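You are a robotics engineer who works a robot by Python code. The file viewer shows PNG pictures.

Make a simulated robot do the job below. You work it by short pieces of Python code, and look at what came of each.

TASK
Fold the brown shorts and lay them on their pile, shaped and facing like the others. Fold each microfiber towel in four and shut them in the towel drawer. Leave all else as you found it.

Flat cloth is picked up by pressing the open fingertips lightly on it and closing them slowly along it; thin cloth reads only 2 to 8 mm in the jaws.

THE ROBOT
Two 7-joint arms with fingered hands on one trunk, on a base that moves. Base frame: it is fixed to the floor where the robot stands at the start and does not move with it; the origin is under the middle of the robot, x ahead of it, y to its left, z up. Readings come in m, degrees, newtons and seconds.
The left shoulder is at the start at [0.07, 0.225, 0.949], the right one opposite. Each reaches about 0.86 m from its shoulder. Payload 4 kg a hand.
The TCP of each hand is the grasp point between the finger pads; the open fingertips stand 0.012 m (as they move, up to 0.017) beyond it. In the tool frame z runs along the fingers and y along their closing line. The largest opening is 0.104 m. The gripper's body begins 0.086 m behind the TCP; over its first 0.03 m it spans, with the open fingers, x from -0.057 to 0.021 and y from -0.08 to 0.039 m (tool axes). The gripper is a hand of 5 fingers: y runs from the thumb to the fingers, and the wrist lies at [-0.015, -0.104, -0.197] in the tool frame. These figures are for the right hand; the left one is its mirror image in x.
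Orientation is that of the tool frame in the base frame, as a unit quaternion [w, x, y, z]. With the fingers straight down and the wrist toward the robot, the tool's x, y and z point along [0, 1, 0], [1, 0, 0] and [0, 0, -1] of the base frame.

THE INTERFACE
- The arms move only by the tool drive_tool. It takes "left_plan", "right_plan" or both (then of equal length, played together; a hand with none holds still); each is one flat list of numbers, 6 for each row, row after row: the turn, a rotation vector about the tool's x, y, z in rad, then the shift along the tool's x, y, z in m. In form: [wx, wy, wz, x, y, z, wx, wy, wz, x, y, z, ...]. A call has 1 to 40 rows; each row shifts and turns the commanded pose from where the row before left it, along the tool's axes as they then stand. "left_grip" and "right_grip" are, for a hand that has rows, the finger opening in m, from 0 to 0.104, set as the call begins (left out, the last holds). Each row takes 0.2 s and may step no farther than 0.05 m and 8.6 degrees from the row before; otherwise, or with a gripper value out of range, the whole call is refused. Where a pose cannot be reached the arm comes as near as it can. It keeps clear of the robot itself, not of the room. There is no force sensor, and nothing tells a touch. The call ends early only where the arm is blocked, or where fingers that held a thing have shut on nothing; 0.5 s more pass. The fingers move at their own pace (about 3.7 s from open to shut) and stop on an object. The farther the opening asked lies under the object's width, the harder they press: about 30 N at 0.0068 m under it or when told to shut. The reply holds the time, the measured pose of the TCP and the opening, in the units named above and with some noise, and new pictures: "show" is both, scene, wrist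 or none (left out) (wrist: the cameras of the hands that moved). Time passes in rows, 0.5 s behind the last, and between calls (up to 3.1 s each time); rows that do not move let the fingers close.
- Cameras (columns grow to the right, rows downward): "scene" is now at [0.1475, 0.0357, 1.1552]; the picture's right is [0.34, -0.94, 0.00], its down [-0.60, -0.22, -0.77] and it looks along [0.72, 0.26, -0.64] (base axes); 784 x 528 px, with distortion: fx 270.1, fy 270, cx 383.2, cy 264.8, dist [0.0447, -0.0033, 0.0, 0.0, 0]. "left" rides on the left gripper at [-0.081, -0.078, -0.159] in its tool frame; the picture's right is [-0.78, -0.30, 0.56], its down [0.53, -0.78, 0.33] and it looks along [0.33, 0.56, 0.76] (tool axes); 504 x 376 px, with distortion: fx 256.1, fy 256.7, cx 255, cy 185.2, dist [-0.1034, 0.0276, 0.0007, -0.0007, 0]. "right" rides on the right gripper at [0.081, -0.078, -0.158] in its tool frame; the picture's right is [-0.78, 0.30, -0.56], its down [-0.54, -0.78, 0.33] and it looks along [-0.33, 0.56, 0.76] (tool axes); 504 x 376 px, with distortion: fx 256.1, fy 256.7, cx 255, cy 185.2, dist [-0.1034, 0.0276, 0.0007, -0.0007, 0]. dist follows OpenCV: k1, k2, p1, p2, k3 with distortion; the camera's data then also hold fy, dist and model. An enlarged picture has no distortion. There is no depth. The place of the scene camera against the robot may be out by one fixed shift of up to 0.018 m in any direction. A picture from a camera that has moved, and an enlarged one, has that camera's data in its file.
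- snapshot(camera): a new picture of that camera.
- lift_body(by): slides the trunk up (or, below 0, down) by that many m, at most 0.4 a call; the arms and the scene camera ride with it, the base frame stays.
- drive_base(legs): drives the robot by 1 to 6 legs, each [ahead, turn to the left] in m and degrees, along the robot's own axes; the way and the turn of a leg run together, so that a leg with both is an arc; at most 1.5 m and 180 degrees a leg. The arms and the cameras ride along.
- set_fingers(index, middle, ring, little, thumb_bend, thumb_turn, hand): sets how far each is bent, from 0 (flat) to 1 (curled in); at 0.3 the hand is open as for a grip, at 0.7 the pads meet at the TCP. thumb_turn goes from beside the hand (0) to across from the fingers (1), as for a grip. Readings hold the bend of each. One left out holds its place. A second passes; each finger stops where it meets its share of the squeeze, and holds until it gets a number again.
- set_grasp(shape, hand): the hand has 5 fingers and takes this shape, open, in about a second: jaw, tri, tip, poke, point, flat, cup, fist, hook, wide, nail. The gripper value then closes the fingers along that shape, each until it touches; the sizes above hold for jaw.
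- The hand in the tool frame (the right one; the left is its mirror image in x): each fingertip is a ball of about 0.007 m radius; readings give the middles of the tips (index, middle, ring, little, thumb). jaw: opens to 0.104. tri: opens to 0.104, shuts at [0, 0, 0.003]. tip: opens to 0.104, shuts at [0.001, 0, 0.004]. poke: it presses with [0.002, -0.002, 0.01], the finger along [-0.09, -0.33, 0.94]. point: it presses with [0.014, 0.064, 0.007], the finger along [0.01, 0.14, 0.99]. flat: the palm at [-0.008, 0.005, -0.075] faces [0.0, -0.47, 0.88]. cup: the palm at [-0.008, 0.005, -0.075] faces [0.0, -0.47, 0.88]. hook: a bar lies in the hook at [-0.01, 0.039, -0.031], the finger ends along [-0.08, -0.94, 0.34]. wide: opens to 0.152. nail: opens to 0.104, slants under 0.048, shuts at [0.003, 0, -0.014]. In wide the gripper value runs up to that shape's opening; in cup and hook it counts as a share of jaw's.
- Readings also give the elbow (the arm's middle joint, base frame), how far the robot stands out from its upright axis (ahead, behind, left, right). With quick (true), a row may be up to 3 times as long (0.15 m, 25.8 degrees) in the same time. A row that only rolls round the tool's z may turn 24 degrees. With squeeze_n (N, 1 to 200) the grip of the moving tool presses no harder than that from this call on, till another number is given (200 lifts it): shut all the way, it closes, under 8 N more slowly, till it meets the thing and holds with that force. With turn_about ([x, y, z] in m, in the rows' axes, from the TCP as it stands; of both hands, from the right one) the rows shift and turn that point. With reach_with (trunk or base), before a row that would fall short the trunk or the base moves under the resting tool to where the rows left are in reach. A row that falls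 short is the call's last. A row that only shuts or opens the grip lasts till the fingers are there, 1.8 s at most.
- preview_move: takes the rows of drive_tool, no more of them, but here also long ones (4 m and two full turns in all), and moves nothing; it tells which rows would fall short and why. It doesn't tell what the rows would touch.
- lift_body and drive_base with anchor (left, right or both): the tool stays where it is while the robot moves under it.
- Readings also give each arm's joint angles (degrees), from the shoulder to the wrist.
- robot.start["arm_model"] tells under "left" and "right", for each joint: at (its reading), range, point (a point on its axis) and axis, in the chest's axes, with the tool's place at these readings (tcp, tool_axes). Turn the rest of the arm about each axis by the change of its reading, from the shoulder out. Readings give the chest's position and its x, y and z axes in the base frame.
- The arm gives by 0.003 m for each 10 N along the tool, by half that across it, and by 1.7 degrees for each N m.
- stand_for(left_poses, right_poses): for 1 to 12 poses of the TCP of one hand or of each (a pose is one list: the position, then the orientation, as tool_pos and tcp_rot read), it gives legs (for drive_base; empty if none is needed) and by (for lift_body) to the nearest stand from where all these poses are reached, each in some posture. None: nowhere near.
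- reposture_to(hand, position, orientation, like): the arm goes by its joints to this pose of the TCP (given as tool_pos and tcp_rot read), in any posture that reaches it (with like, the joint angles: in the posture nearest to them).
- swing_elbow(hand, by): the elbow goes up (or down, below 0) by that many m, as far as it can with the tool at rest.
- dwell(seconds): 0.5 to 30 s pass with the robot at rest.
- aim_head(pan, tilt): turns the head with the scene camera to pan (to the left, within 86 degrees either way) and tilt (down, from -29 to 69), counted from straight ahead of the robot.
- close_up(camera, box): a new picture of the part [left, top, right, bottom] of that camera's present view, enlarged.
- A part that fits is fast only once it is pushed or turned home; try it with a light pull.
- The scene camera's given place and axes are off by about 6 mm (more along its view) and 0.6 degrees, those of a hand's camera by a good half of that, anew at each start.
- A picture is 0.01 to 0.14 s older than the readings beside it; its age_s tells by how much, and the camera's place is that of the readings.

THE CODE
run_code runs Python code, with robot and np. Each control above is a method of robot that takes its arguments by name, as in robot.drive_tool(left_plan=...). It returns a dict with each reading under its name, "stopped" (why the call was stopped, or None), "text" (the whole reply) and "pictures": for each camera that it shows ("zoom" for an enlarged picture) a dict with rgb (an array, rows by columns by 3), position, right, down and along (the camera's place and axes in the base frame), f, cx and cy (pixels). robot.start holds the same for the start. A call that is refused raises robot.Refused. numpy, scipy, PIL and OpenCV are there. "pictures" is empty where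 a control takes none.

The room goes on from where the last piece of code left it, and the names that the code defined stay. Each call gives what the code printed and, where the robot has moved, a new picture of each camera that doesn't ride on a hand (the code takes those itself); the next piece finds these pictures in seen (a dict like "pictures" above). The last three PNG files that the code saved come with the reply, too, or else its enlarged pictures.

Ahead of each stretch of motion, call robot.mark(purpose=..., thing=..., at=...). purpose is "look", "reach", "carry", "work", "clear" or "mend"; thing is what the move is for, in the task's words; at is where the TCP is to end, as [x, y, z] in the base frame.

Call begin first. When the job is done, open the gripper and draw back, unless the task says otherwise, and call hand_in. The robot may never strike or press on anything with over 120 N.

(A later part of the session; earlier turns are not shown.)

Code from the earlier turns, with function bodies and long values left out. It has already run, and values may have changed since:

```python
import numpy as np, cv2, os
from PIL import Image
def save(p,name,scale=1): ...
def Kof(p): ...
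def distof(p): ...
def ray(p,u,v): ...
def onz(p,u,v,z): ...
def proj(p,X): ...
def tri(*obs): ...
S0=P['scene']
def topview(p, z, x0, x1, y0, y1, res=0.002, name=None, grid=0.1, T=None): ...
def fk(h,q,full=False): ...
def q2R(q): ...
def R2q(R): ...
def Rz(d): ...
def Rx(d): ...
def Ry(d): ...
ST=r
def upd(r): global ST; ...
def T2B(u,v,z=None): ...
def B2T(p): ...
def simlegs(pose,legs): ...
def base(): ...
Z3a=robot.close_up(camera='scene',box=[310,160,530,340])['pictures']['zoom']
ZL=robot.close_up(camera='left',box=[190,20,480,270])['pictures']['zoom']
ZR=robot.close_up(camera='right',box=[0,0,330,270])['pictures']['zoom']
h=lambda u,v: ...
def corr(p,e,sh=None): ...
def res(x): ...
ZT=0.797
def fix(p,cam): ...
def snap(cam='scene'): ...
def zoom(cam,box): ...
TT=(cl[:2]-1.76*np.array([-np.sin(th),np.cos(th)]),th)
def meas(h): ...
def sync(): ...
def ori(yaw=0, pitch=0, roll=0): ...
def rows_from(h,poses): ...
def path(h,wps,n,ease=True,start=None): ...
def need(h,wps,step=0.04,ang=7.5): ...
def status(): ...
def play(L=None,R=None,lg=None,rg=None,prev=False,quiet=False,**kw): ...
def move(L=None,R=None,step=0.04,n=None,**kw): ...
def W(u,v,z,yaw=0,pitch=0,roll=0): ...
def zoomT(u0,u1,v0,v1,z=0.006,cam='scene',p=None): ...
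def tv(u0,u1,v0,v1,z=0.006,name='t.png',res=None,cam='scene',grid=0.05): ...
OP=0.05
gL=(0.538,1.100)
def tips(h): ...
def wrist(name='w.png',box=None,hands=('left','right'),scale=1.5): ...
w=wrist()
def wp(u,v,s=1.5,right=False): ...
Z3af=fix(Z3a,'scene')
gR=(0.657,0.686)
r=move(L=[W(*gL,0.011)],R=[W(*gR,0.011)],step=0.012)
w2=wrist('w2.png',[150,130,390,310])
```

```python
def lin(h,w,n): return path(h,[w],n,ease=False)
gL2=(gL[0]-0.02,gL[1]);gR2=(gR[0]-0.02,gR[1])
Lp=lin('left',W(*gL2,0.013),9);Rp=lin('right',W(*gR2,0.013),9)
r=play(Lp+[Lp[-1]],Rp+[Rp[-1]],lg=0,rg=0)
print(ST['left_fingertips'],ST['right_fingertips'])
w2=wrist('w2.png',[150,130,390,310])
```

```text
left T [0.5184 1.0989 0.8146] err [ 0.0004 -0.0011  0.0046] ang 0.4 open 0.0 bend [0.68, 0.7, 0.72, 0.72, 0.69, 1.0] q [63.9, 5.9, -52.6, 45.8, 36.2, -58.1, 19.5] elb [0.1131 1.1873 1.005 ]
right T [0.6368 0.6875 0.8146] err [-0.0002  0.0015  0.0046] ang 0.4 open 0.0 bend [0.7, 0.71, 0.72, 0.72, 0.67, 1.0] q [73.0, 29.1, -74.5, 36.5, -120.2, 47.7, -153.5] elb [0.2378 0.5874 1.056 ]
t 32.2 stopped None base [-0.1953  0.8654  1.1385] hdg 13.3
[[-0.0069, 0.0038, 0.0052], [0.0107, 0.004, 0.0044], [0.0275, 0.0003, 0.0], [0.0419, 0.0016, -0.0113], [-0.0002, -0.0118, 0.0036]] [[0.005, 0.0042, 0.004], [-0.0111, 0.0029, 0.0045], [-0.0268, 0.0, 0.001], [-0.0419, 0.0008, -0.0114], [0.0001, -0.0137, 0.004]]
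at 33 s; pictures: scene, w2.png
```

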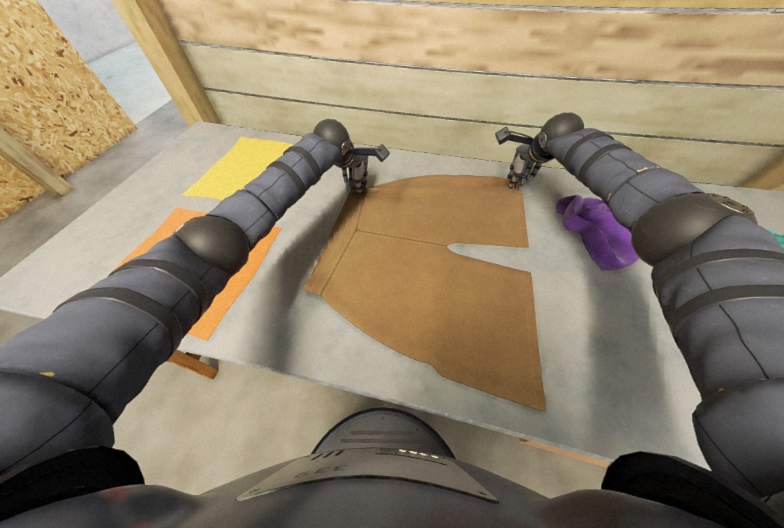

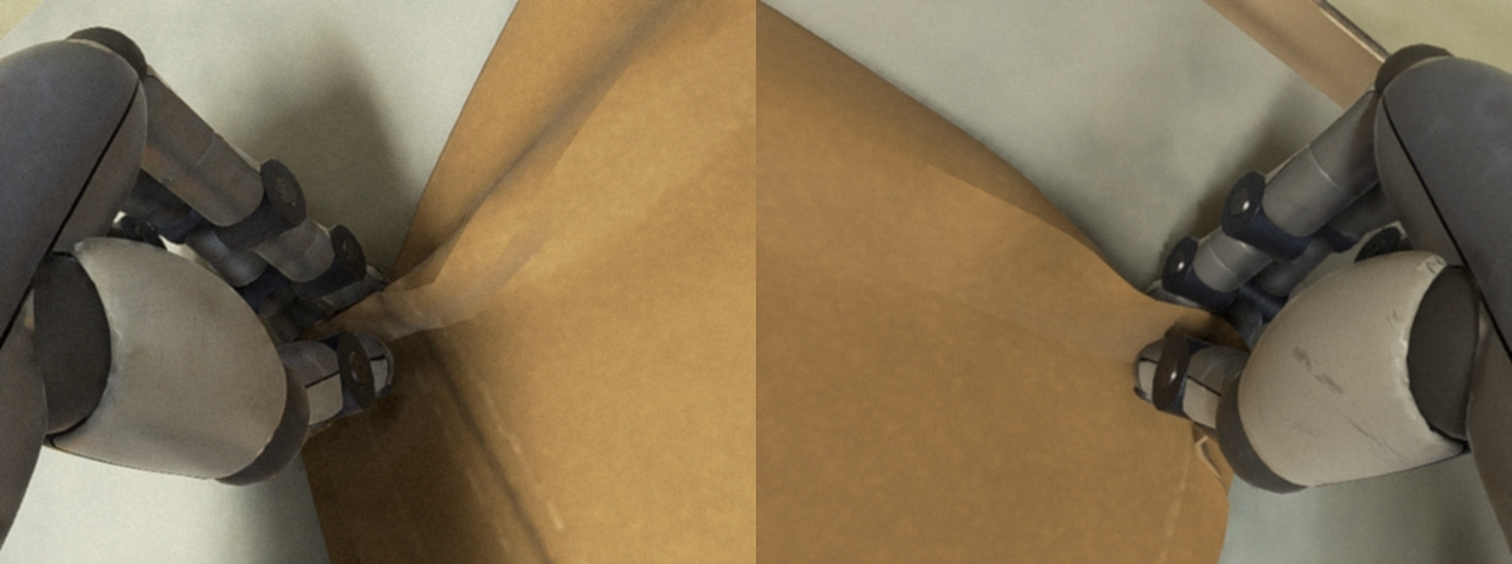

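```python
UC=0.366;rL=gL2[0]-UC;rR=gR2[0]-UC
def arc1(a,r,v,k=0.85,**kw):
    a=np.radians(a);return W(UC+r*np.cos(a),v,0.016+k*r*np.sin(a),**kw)
robot.mark(purpose='work',thing='fold the brown shorts leg onto leg',at=[float(a) for a in T2B(UC-rR,gR[1],ZT+0.03)])
A=[15,30,45,60]
r=move(L=[arc1(a,rL,gL[1]-0.003) for a in A],R=[arc1(a,rR,gR[1]+0.003) for a in A],step=0.03)
print(ST['left_fingertips'],ST['right_fingertips'])
w2=wrist('w2.png')
```

```text
left T [0.4431 1.0967 0.924 ] err [ 0.0011 -0.0003 -0.0009] ang 0.2 open 0.0 bend [0.68, 0.71, 0.72, 0.72, 0.68, 1.0] q [63.7, 18.5, -50.0, 80.4, 38.1, -81.4, 30.4] elb [0.0864 1.2548 1.01  ]
right T [0.5019 0.6888 1.0104] err [ 0.0004 -0.0002 -0.0021] ang 0.1 open 0.0 bend [0.7, 0.71, 0.72, 0.72, 0.68, 1.0] q [84.6, 54.2, -70.2, 91.5, -120.6, 80.6, -132.0] elb [0.1871 0.4603 1.126 ]
t 36.1 stopped None base [-0.1925  0.8654  1.1388] hdg 13.3
[[-0.0072, 0.0044, 0.0048], [0.0107, 0.004, 0.0044], [0.0275, 0.0003, 0.0], [0.0419, 0.0016, -0.0113], [-0.0006, -0.012, 0.0029]] [[0.0062, 0.0022, 0.0035], [-0.0091, 0.002, 0.0037], [-0.0268, 0.0, 0.001], [-0.0419, 0.0008, -0.0114], [0.0012, -0.0105, 0.0024]]
at 36 s; pictures: scene, w2.png
```

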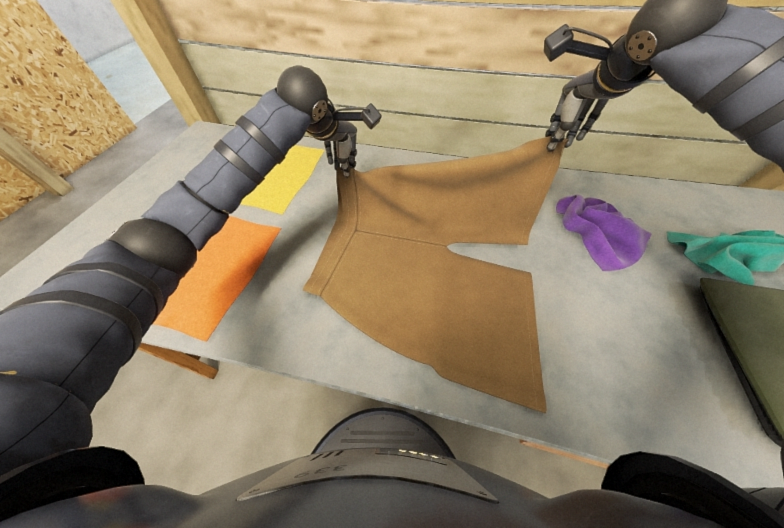

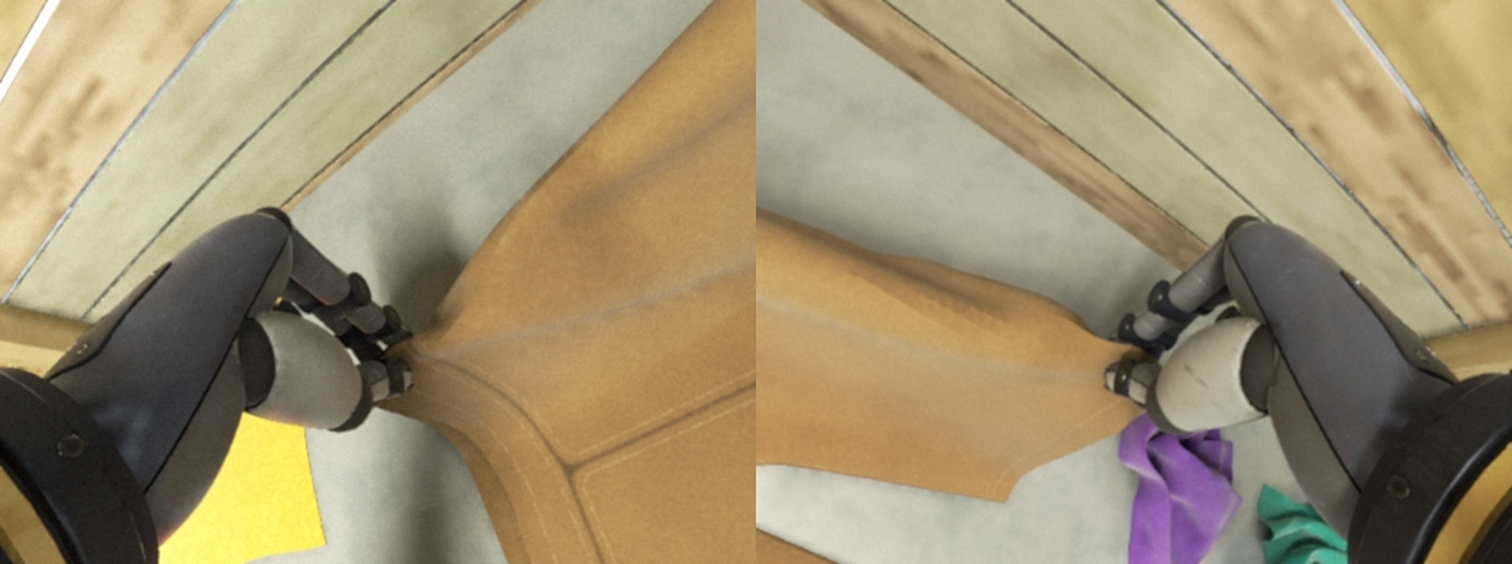

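```python
A=[(75,5),(90,10),(105,15)]
Lw=[arc1(a,rL-0.005,gL[1]-0.003,pitch=p) for a,p in A];Rw=[arc1(a,rR-0.005,gR[1]+0.003,pitch=p) for a,p in A]
r=move(L=Lw,R=Rw,step=0.03,prev=True)
if 'every row is in reach' in r['text']:
    r=move(L=Lw,R=Rw,step=0.03)
    r=upd(robot.drive_base(legs=[[-0.2,0]],anchor='both'));status();sync()
    w2=wrist('w2.png')
```

```text
right hand would fall short: row 11 (row 11: joint 4 at its end (1 is at the shoulder); short by 0.009 m and 1.0 degrees; the last pose is in reach with the trunk moved by -0.05 m; with reach_with the robot looks for a place from which the rows are in reach)
left fingertips at the last pose, as now bent (base frame): [[0.835, 1.081, 0.929], [0.832, 1.099, 0.93], [0.824, 1.115, 0.933], [0.821, 1.129, 0.945], [0.818, 1.086, 0.927]]
right fingertips at the last pose, as now bent (base frame): [[0.857, 0.687, 1.026], [0.86, 0.671, 1.026], [0.859, 0.653, 1.029], [0.86, 0.638, 1.042], [0.845, 0.679, 1.024]]
at 36 s; pictures: scene
```

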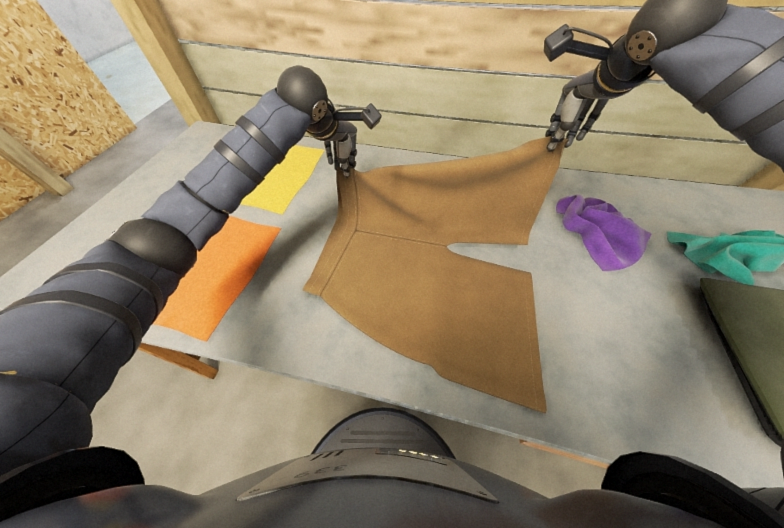

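```python
A=[(75,6),(91,12)]
Lw=[arc1(a,rL-0.005,gL[1]-0.003,pitch=p) for a,p in A];Rw=[arc1(a,rR-0.005,gR[1]+0.003,pitch=p) for a,p in A]
r=move(L=Lw,R=Rw,step=0.03,prev=True)
if 'every row is in reach' in r['text']:
    r=move(L=Lw,R=Rw,step=0.03)
    r=upd(robot.drive_base(legs=[[-0.21,0]],anchor='both'));status();sync()
    w2=wrist('w2.png')
```

```text
every row is in reach
left fingertips at the last pose, as now bent (base frame): [[0.87, 1.086, 0.933], [0.867, 1.104, 0.934], [0.859, 1.12, 0.937], [0.857, 1.134, 0.949], [0.852, 1.091, 0.932]]
right fingertips at the last pose, as now bent (base frame): [[0.921, 0.696, 1.034], [0.923, 0.68, 1.034], [0.923, 0.662, 1.036], [0.924, 0.647, 1.049], [0.909, 0.688, 1.032]]
left T [0.3636 1.0968 0.9368] err [ 0.0002 -0.0002 -0.0011] ang 0.2 open 0.0 bend [0.67, 0.7, 0.72, 0.72, 0.68, 1.0] q [52.3, 30.6, -47.8, 110.6, 29.4, -82.0, 41.6] elb [0.0211 1.3066 0.971 ]
right T [0.361  0.6893 1.0366] err [-0.0004  0.0003 -0.0025] ang 0.1 open 0.0 bend [0.7, 0.72, 0.72, 0.72, 0.69, 1.0] q [82.7, 71.7, -66.8, 131.7, -127.3, 87.1, -110.8] elb [0.1145 0.391  1.131 ]
t 38.4 stopped None base [-0.1928  0.8654  1.1388] hdg 13.3
left T [0.3646 1.0958 0.9362] err [ 0.0011 -0.0012 -0.0017] ang 0.2 open 0.0 bend [0.67, 0.7, 0.72, 0.72, 0.68, 1.0] q [72.1, 8.7, -47.3, 45.6, 37.6, -55.2, 14.2] elb [-0.081   1.1587  1.052 ]
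right T [0.3616 0.6885 1.0361] err [ 0.0003 -0.0005 -0.003 ] ang 0.1 open 0.0 bend [0.7, 0.72, 0.72, 0.72, 0.69, 1.0] q [85.0, 45.0, -70.0, 83.5, -132.8, 73.4, -129.5] elb [0.0118 0.4563 1.125 ]
t 43.5 stopped None base [-0.397   0.8174  1.1394] hdg 13.2
at 44 s; pictures: scene, w2.png
```

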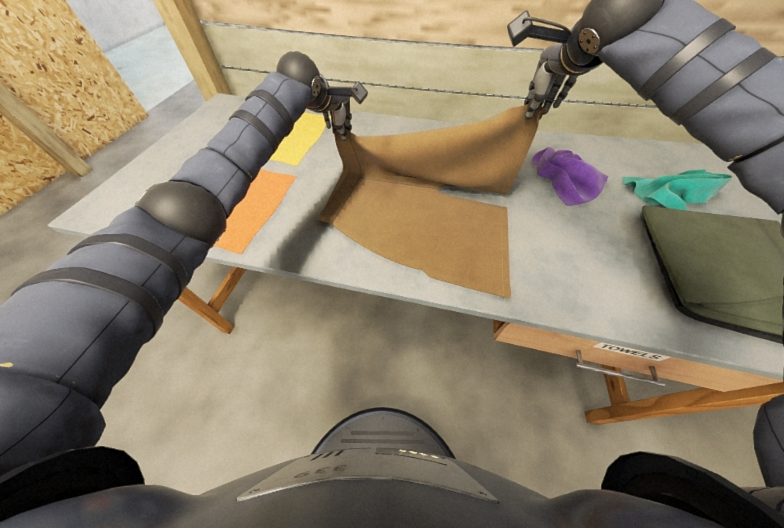

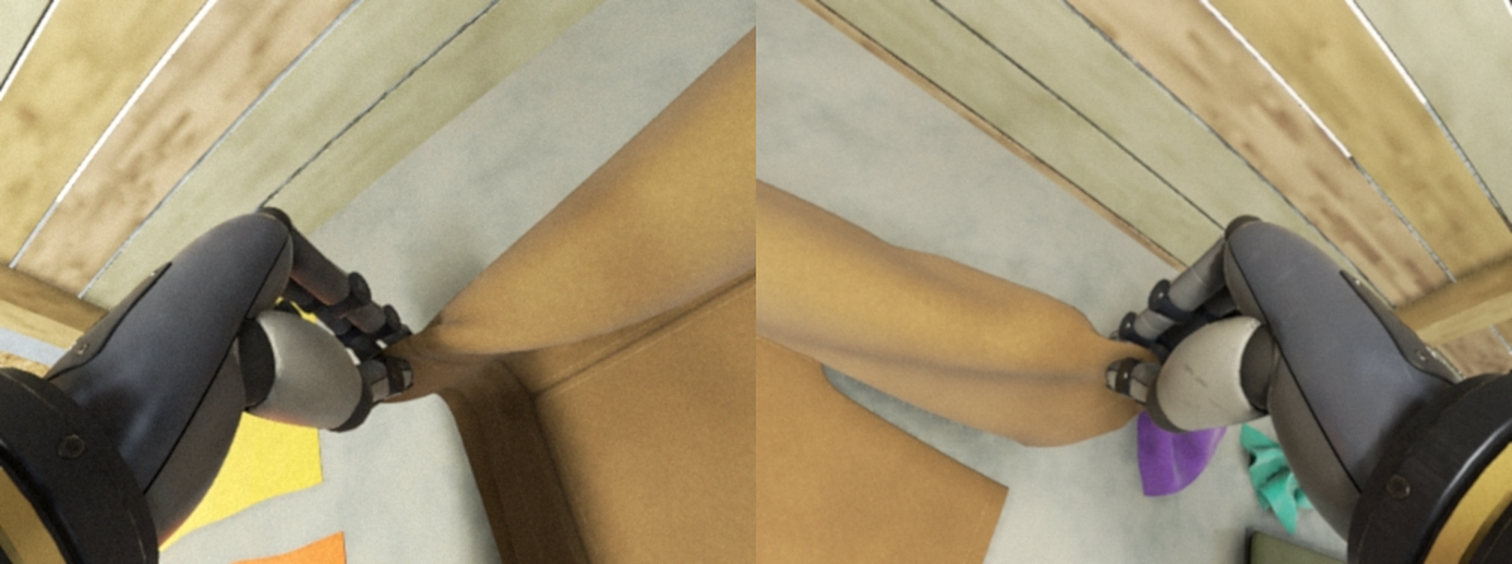

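```python
A=[(110,18),(130,25),(150,30),(168,32)]
Lw=[arc1(a,rL-0.008,gL[1]-0.001,pitch=p) for a,p in A[:-1]]+[W(0.235,gL[1],0.045,pitch=32)]
Rw=[arc1(a,rR-0.008,gR[1]+0.001,pitch=p) for a,p in A[:-1]]+[W(0.122,gR[1],0.055,pitch=32)]
r=move(L=Lw,R=Rw,step=0.03,prev=True)
if 'every row is in reach' in r['text']:
    r=move(L=Lw,R=Rw,step=0.03)
    w2=wrist('w2.png')
    Z=tv(-0.05,0.55,0.6,1.2)
```

```text
right hand would fall short: row 12, 13, 14, 15, 16, 17, 18 (row 12: joint 5 at its end (1 is at the shoulder); short by 0.02 m and 1.0 degrees; another posture of the arm reaches the last pose; with reach_with the robot looks for a place from which the rows are in reach)
left fingertips at the last pose, as now bent (base frame): [[0.742, 1.071, 0.841], [0.739, 1.088, 0.84], [0.731, 1.104, 0.842], [0.724, 1.117, 0.854], [0.727, 1.075, 0.834]]
right fingertips at the last pose, as now bent (base frame): [[0.685, 0.658, 0.851], [0.686, 0.639, 0.851], [0.686, 0.624, 0.852], [0.683, 0.609, 0.864], [0.674, 0.651, 0.845]]
at 44 s; pictures: scene
```

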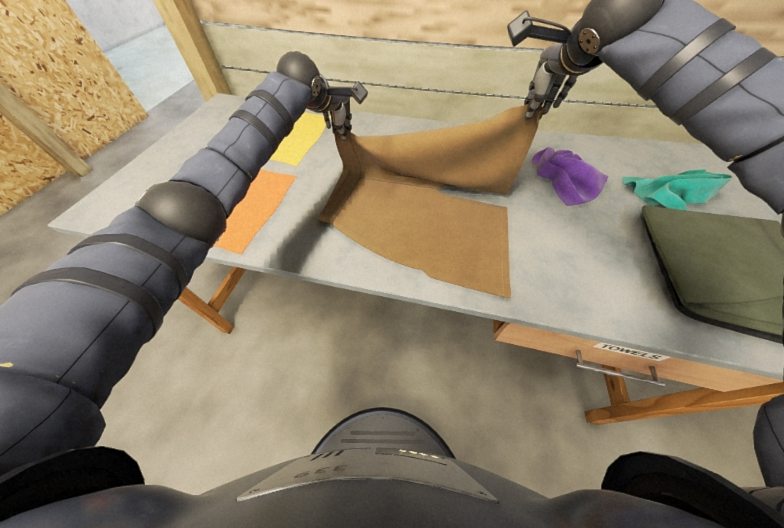

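```python
def plan(pm):
    A=[(110,12+(pm-12)*.4),(130,12+(pm-12)*.7),(150,pm)]
    Lw=[arc1(a,rL-0.008,gL[1]-0.001,pitch=p) for a,p in A]+[W(0.235,gL[1],0.045,pitch=pm)]
    Rw=[arc1(a,rR-0.008,gR[1]+0.001,pitch=p) for a,p in A]+[W(0.122,gR[1],0.055,pitch=pm)]
    return Lw,Rw
for pm in (25,20,15,10):
    Lw,Rw=plan(pm);print(pm);r=robot.preview_move(right_plan=rows_from('right',path('right',Rw+[W(0.12,gR[1],0.025,pitch=pm)],18)));print(r['text'].split('\n')[0])
```

```text
25
right hand would fall short: row 13, 14, 15, 16, 18 (row 13: joint 3, 5 at its end (1 is at the shoulder); short by 0.025 m and 1.0 degrees; another posture of the arm reaches the last pose; with reach_with the robot looks for a place from which the rows are in reach)
20
right hand would fall short: row 14, 15, 16, 18 (row 14: joint 3, 5 at its end (1 is at the shoulder); short by 0.01 m and 0.0 degrees; another posture of the arm reaches the last pose; with reach_with the robot looks for a place from which the rows are in reach)
15
right hand would fall short: row 17 (row 17: joint 3, 5 at its end (1 is at the shoulder); short by 0.008 m and 0.0 degrees; another posture of the arm reaches the last pose; with reach_with the robot looks for a place from which the rows are in reach)
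10
every row is in reach
at 44 s; pictures: scene
```

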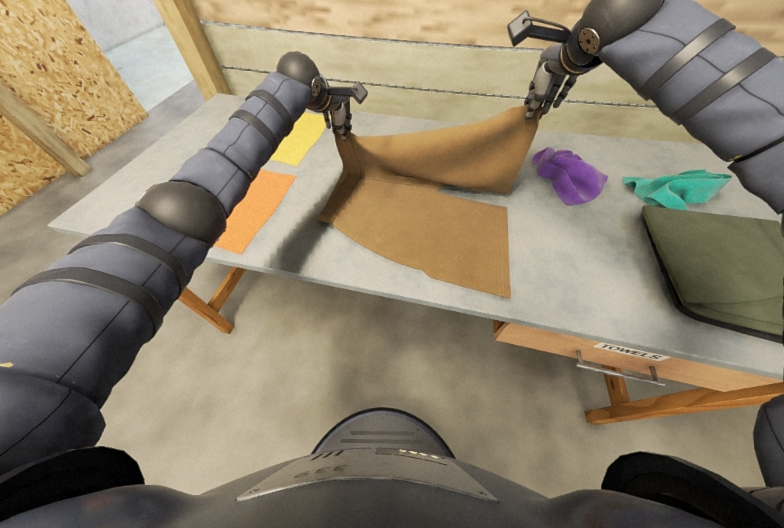

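```python
Lw=plan(30)[0];Rw=plan(10)[1]
r=move(L=Lw,R=Rw,step=0.03,prev=True)
if 'every row is in reach' in r['text']:
    r=move(L=Lw,R=Rw,step=0.03)
    w2=wrist('w2.png')
    Z=tv(-0.05,0.55,0.6,1.2)
```

```text
every row is in reach
left fingertips at the last pose, as now bent (base frame): [[0.742, 1.071, 0.841], [0.739, 1.088, 0.84], [0.731, 1.104, 0.842], [0.724, 1.117, 0.854], [0.727, 1.075, 0.834]]
right fingertips at the last pose, as now bent (base frame): [[0.684, 0.658, 0.85], [0.685, 0.639, 0.85], [0.686, 0.624, 0.852], [0.687, 0.609, 0.865], [0.671, 0.65, 0.848]]
left T [0.2343 1.099  0.8424] err [-0.0007 -0.001   0.0004] ang 0.2 open 0.0 bend [0.67, 0.7, 0.72, 0.72, 0.68, 1.0] q [36.6, 29.7, -43.8, 94.0, 8.4, -43.7, 40.1] elb [-0.2336  1.2423  0.912 ]
right T [0.1212 0.6858 0.8527] err [-0.0008 -0.0002  0.0007] ang 0.3 open 0.0 bend [0.69, 0.72, 0.72, 0.72, 0.69, 1.0] q [59.7, 63.7, -81.1, 133.4, -159.3, 81.8, -91.8] elb [-0.0738  0.3676  1.059 ]
t 48.2 stopped None base [-0.3976  0.8173  1.1393] hdg 13.3
at 49 s; pictures: scene, w2.png, t.png
```

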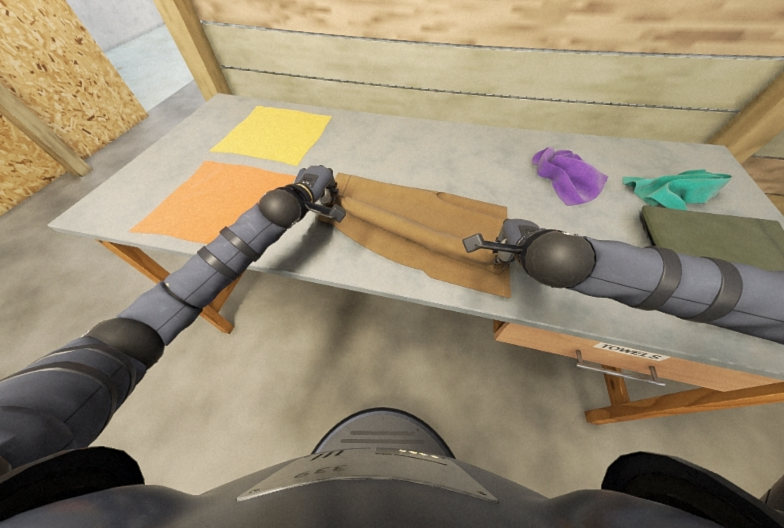

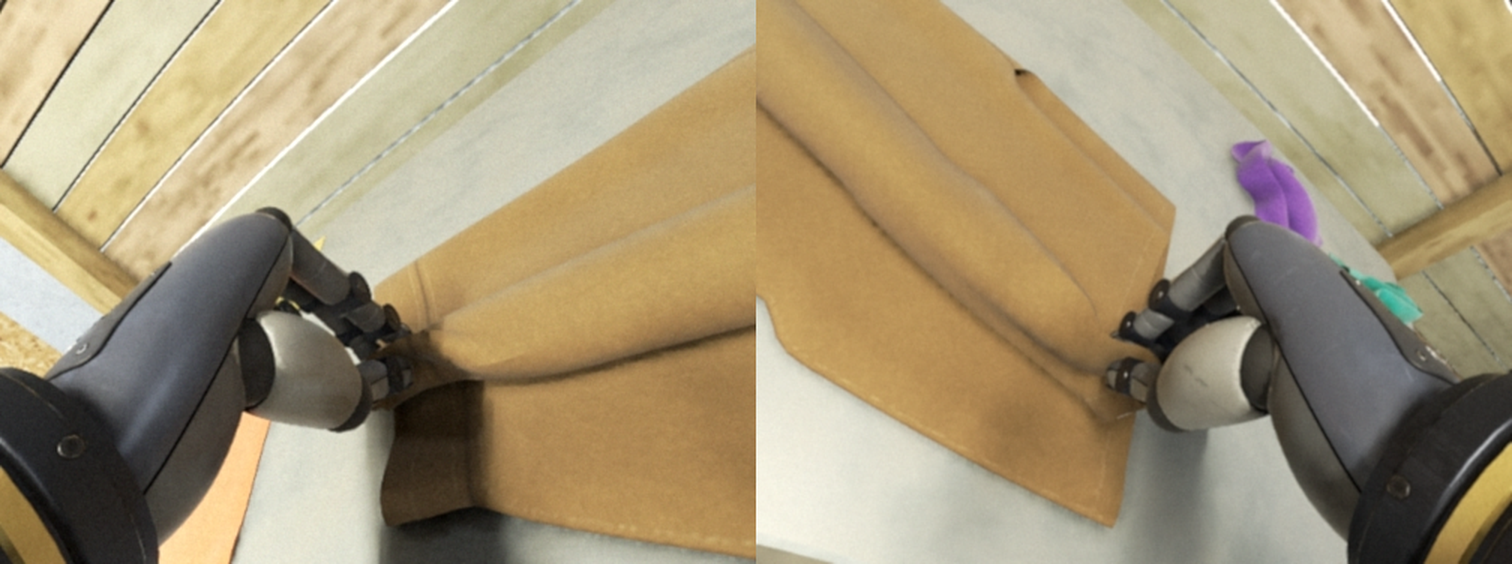

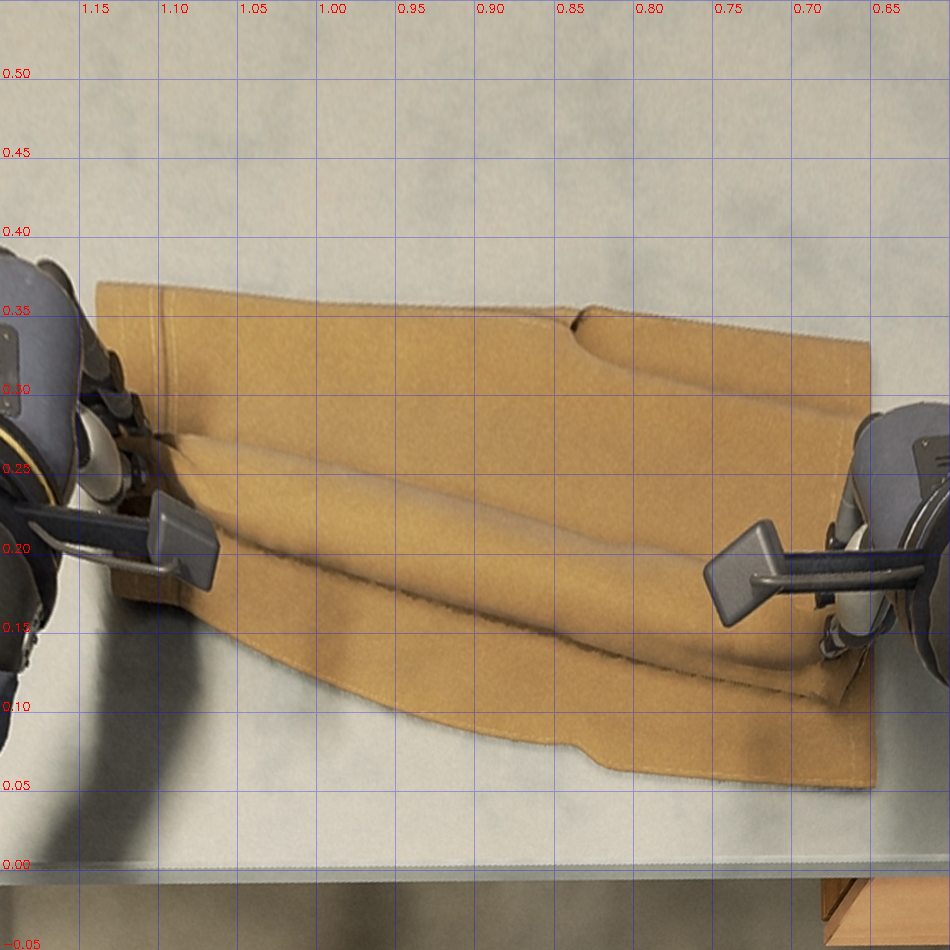

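```python
robot.mark(purpose='mend',thing='top leg of the brown shorts',at=[float(a) for a in T2B(0.12,gR[1],ZT+0.03)])
Lw=[W(0.29,gL[1],0.095,pitch=22),W(0.352,gL[1]-0.002,0.142,pitch=12)]
Rw=[W(0.22,gR[1],0.17,pitch=10),W(0.345,gR[1]+0.002,0.255,pitch=10)]
r=move(L=Lw,R=Rw,step=0.035,prev=True)
if 'every row is in reach' in r['text']:
    r=move(L=Lw,R=Rw,step=0.035)
    w2=wrist('w2.png')
    Z=tv(-0.05,0.55,0.6,1.2)
```

```text
every row is in reach
left fingertips at the last pose, as now bent (base frame): [[0.857, 1.085, 0.936], [0.855, 1.103, 0.936], [0.846, 1.119, 0.94], [0.844, 1.133, 0.952], [0.84, 1.09, 0.934]]
right fingertips at the last pose, as now bent (base frame): [[0.905, 0.692, 1.05], [0.906, 0.673, 1.05], [0.906, 0.658, 1.052], [0.908, 0.643, 1.065], [0.893, 0.684, 1.048]]
left T [0.3513 1.0975 0.9398] err [-0.0007 -0.0005  0.0008] ang 0.2 open 0.0 bend [0.67, 0.7, 0.72, 0.72, 0.68, 1.0] q [70.6, 11.7, -48.2, 52.2, 37.6, -57.6, 16.9] elb [-0.0888  1.175   1.043 ]
right T [0.3443 0.6882 1.0533] err [-0.0007  0.0002  0.0013] ang 0.2 open 0.0 bend [0.7, 0.72, 0.72, 0.72, 0.69, 1.0] q [87.6, 45.6, -70.2, 85.4, -129.5, 77.5, -129.7] elb [0.0102 0.4525 1.135 ]
t 51.8 stopped None base [-0.3976  0.8175  1.1386] hdg 13.2
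at 53 s; pictures: scene, w2.png, t.png
```

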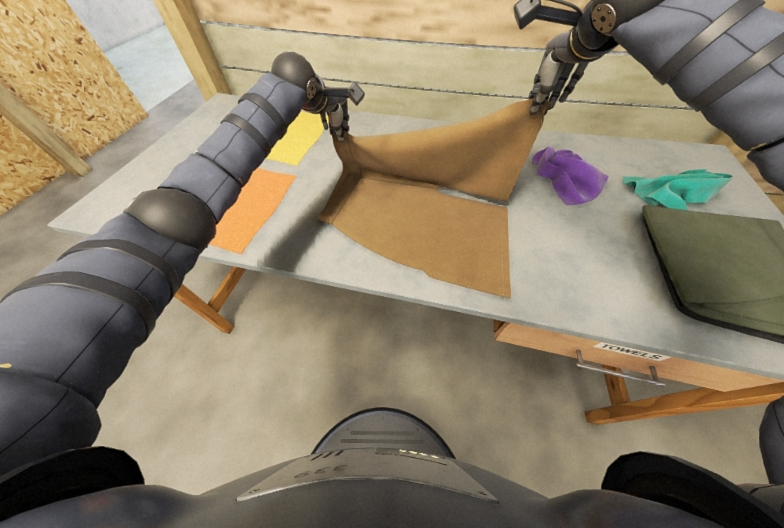

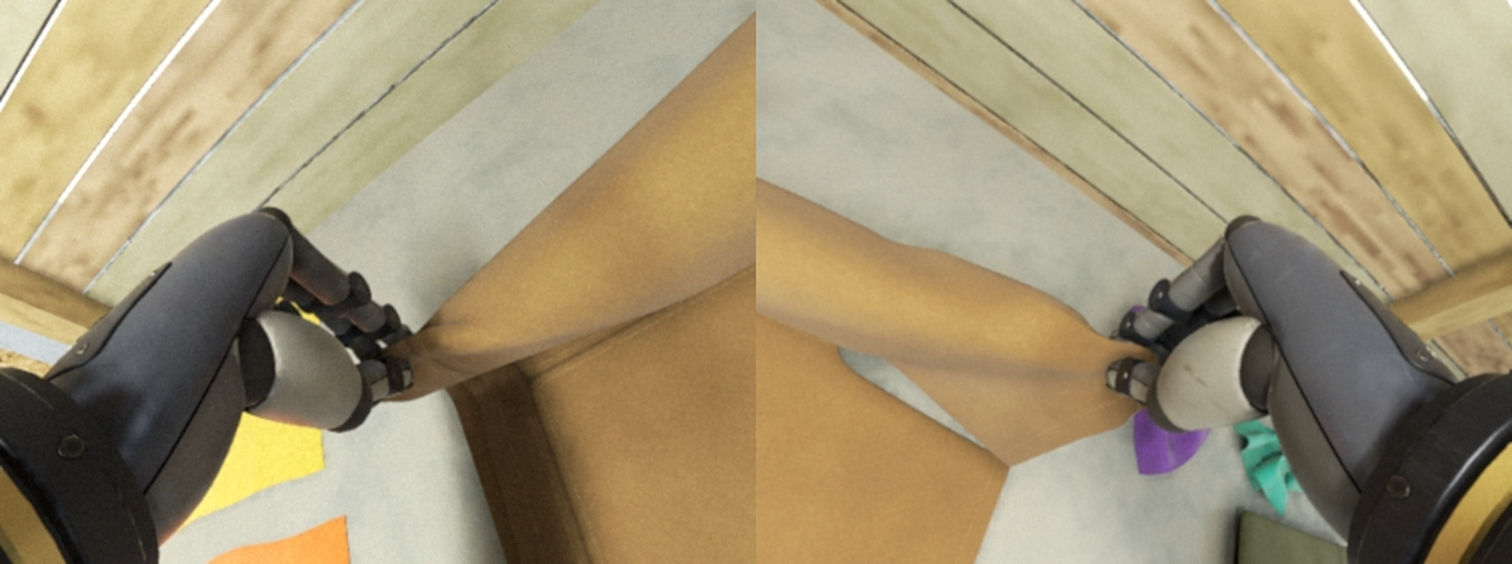

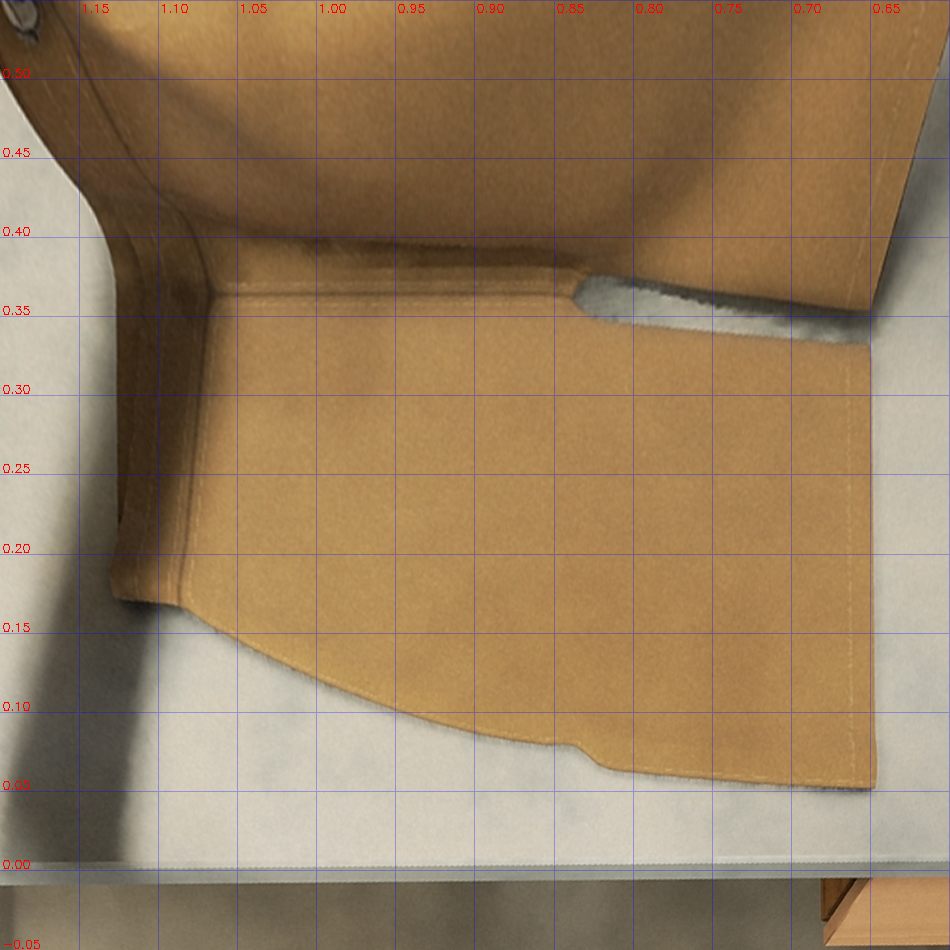

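```python
Lw=[W(0.343,gL[1]-0.002,0.132,pitch=13),W(0.315,gL[1]-0.002,0.11,pitch=16),W(0.275,gL[1],0.07,pitch=20),W(0.243,gL[1],0.036,pitch=22)]
Rw=[W(0.337,gR[1]+0.002,0.237,pitch=10),W(0.285,gR[1]+0.002,0.195,pitch=10),W(0.205,gR[1],0.118,pitch=10),W(0.132,gR[1],0.04,pitch=10)]
r=move(L=Lw,R=Rw,step=0.028,prev=True)
if 'every row is in reach' in r['text']:
    r=move(L=Lw,R=Rw,step=0.028)
    w2=wrist('w2.png')
    Z=tv(-0.05,0.55,0.6,1.2)
```

```text
every row is in reach
left fingertips at the last pose, as now bent (base frame): [[0.75, 1.072, 0.831], [0.746, 1.089, 0.831], [0.738, 1.105, 0.834], [0.734, 1.119, 0.846], [0.733, 1.076, 0.827]]
right fingertips at the last pose, as now bent (base frame): [[0.694, 0.66, 0.835], [0.695, 0.64, 0.835], [0.696, 0.625, 0.837], [0.698, 0.611, 0.85], [0.682, 0.652, 0.833]]
left T [0.2422 1.0994 0.8334] err [-0.0008 -0.0006  0.0004] ang 0.3 open 0.0 bend [0.67, 0.7, 0.72, 0.72, 0.68, 1.0] q [42.9, 28.8, -47.6, 89.0, 17.8, -49.4, 36.2] elb [-0.2073  1.2426  0.932 ]
right T [0.1315 0.686  0.8374] err [-0.0005 -0.      0.0004] ang 0.3 open 0.0 bend [0.69, 0.72, 0.72, 0.72, 0.69, 1.0] q [58.8, 62.8, -82.1, 130.3, -161.1, 79.3, -91.6] elb [-0.0724  0.3704  1.055 ]
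t 56.9 stopped None base [-0.3975  0.8175  1.1397] hdg 13.3
at 57 s; pictures: scene, w2.png, t.png
```

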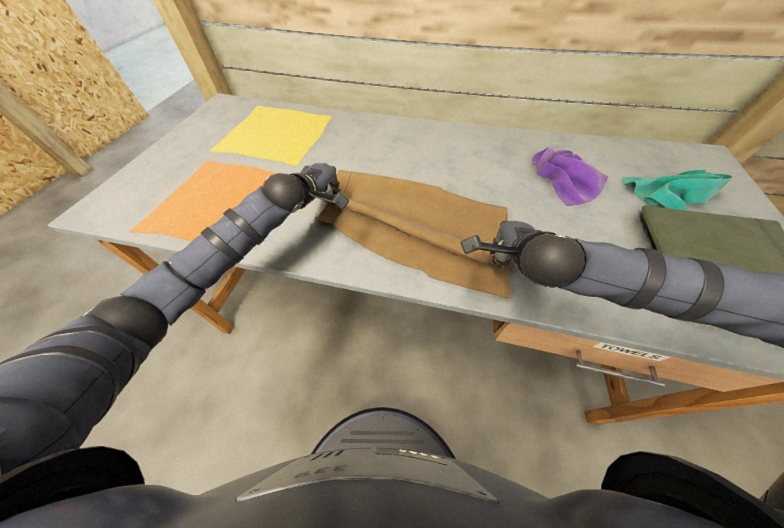

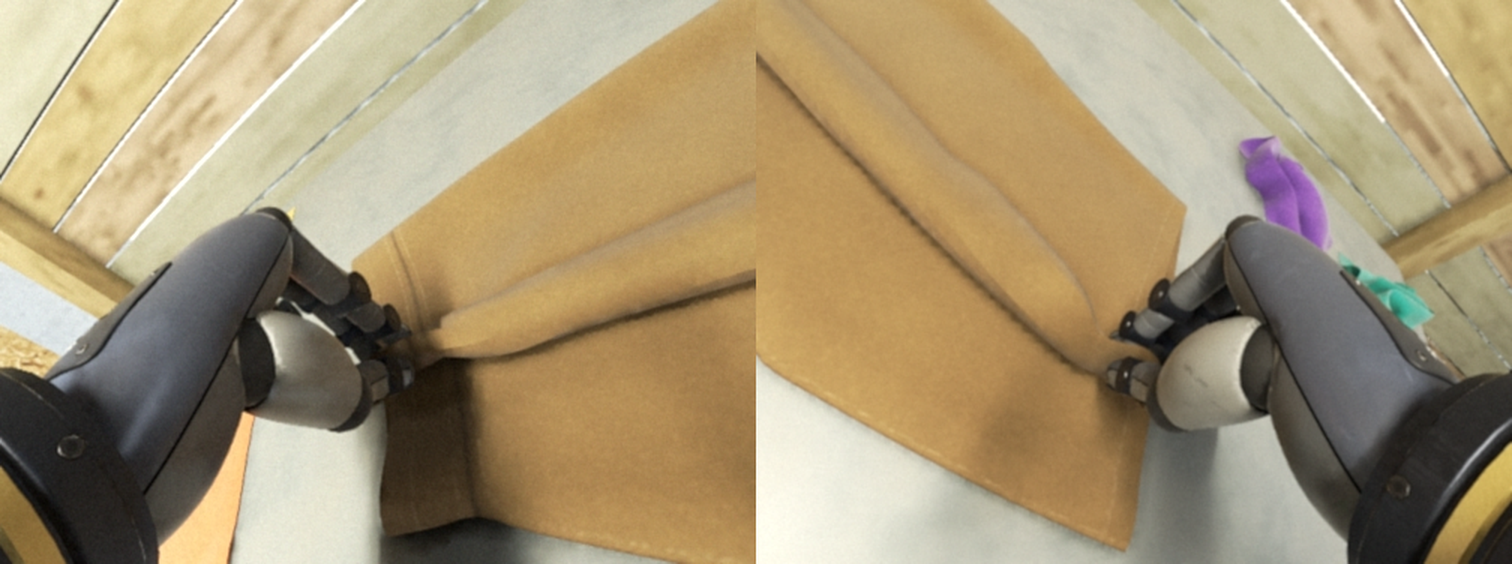

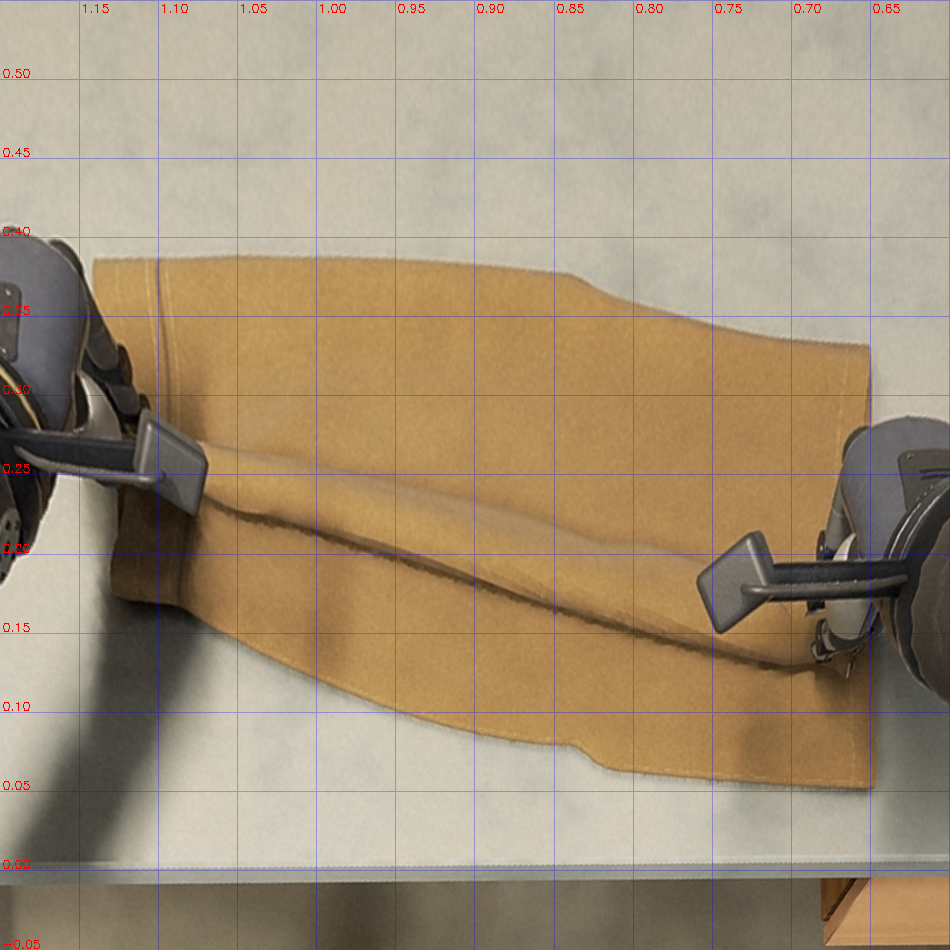

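```python
robot.mark(purpose='clear',thing='brown shorts, brushing the edge flat',at=[float(a) for a in T2B(0.04,gR[1],ZT+0.03)])
Lp=lin('left',W(0.238,gL[1],0.03,pitch=12),3);Rp=lin('right',W(0.127,gR[1],0.03,pitch=4),3)
Lp+=path('left',[W(0.19,gL[1],0.028,pitch=0),W(0.14,gL[1],0.028,pitch=0)],9,ease=False,start=Lp[-1])
Rp+=path('right',[W(0.08,gR[1],0.028,pitch=-3),W(0.03,gR[1],0.028,pitch=-6)],9,ease=False,start=Rp[-1])
r=play(Lp,Rp,prev=True)
if 'every row is in reach' in r['text']:
    r=play(Lp,Rp,lg=0.05,rg=0.05)
    w2=wrist('w2.png')
    Z=tv(-0.05,0.55,0.6,1.2)
```

```text
every row is in reach
left fingertips at the last pose, as now bent (base frame): [[0.646, 1.057, 0.821], [0.644, 1.074, 0.821], [0.636, 1.091, 0.826], [0.636, 1.105, 0.838], [0.63, 1.061, 0.823]]
right fingertips at the last pose, as now bent (base frame): [[0.592, 0.645, 0.822], [0.593, 0.626, 0.823], [0.595, 0.611, 0.825], [0.6, 0.596, 0.838], [0.581, 0.637, 0.824]]
left T [0.1393 1.0997 0.8251] err [-0.0007 -0.0003  0.0001] ang 0.5 open 0.0505 bend [0.51, 0.51, 0.51, 0.51, 0.51, 1.0] q [44.8, 35.7, -49.3, 101.9, 34.8, -74.4, 35.6] elb [-0.223   1.2741  0.951 ]
right T [0.0291 0.686  0.8263] err [-0.0009 -0.      0.0013] ang 0.3 open 0.0496 bend [0.51, 0.51, 0.51, 0.5, 0.51, 1.0] q [57.7, 65.0, -81.4, 140.6, -145.5, 86.7, -89.7] elb [-0.0817  0.3617  1.057 ]
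t 59.8 stopped None base [-0.3978  0.8176  1.1387] hdg 13.2
at 60 s; pictures: scene, w2.png, t.png
```

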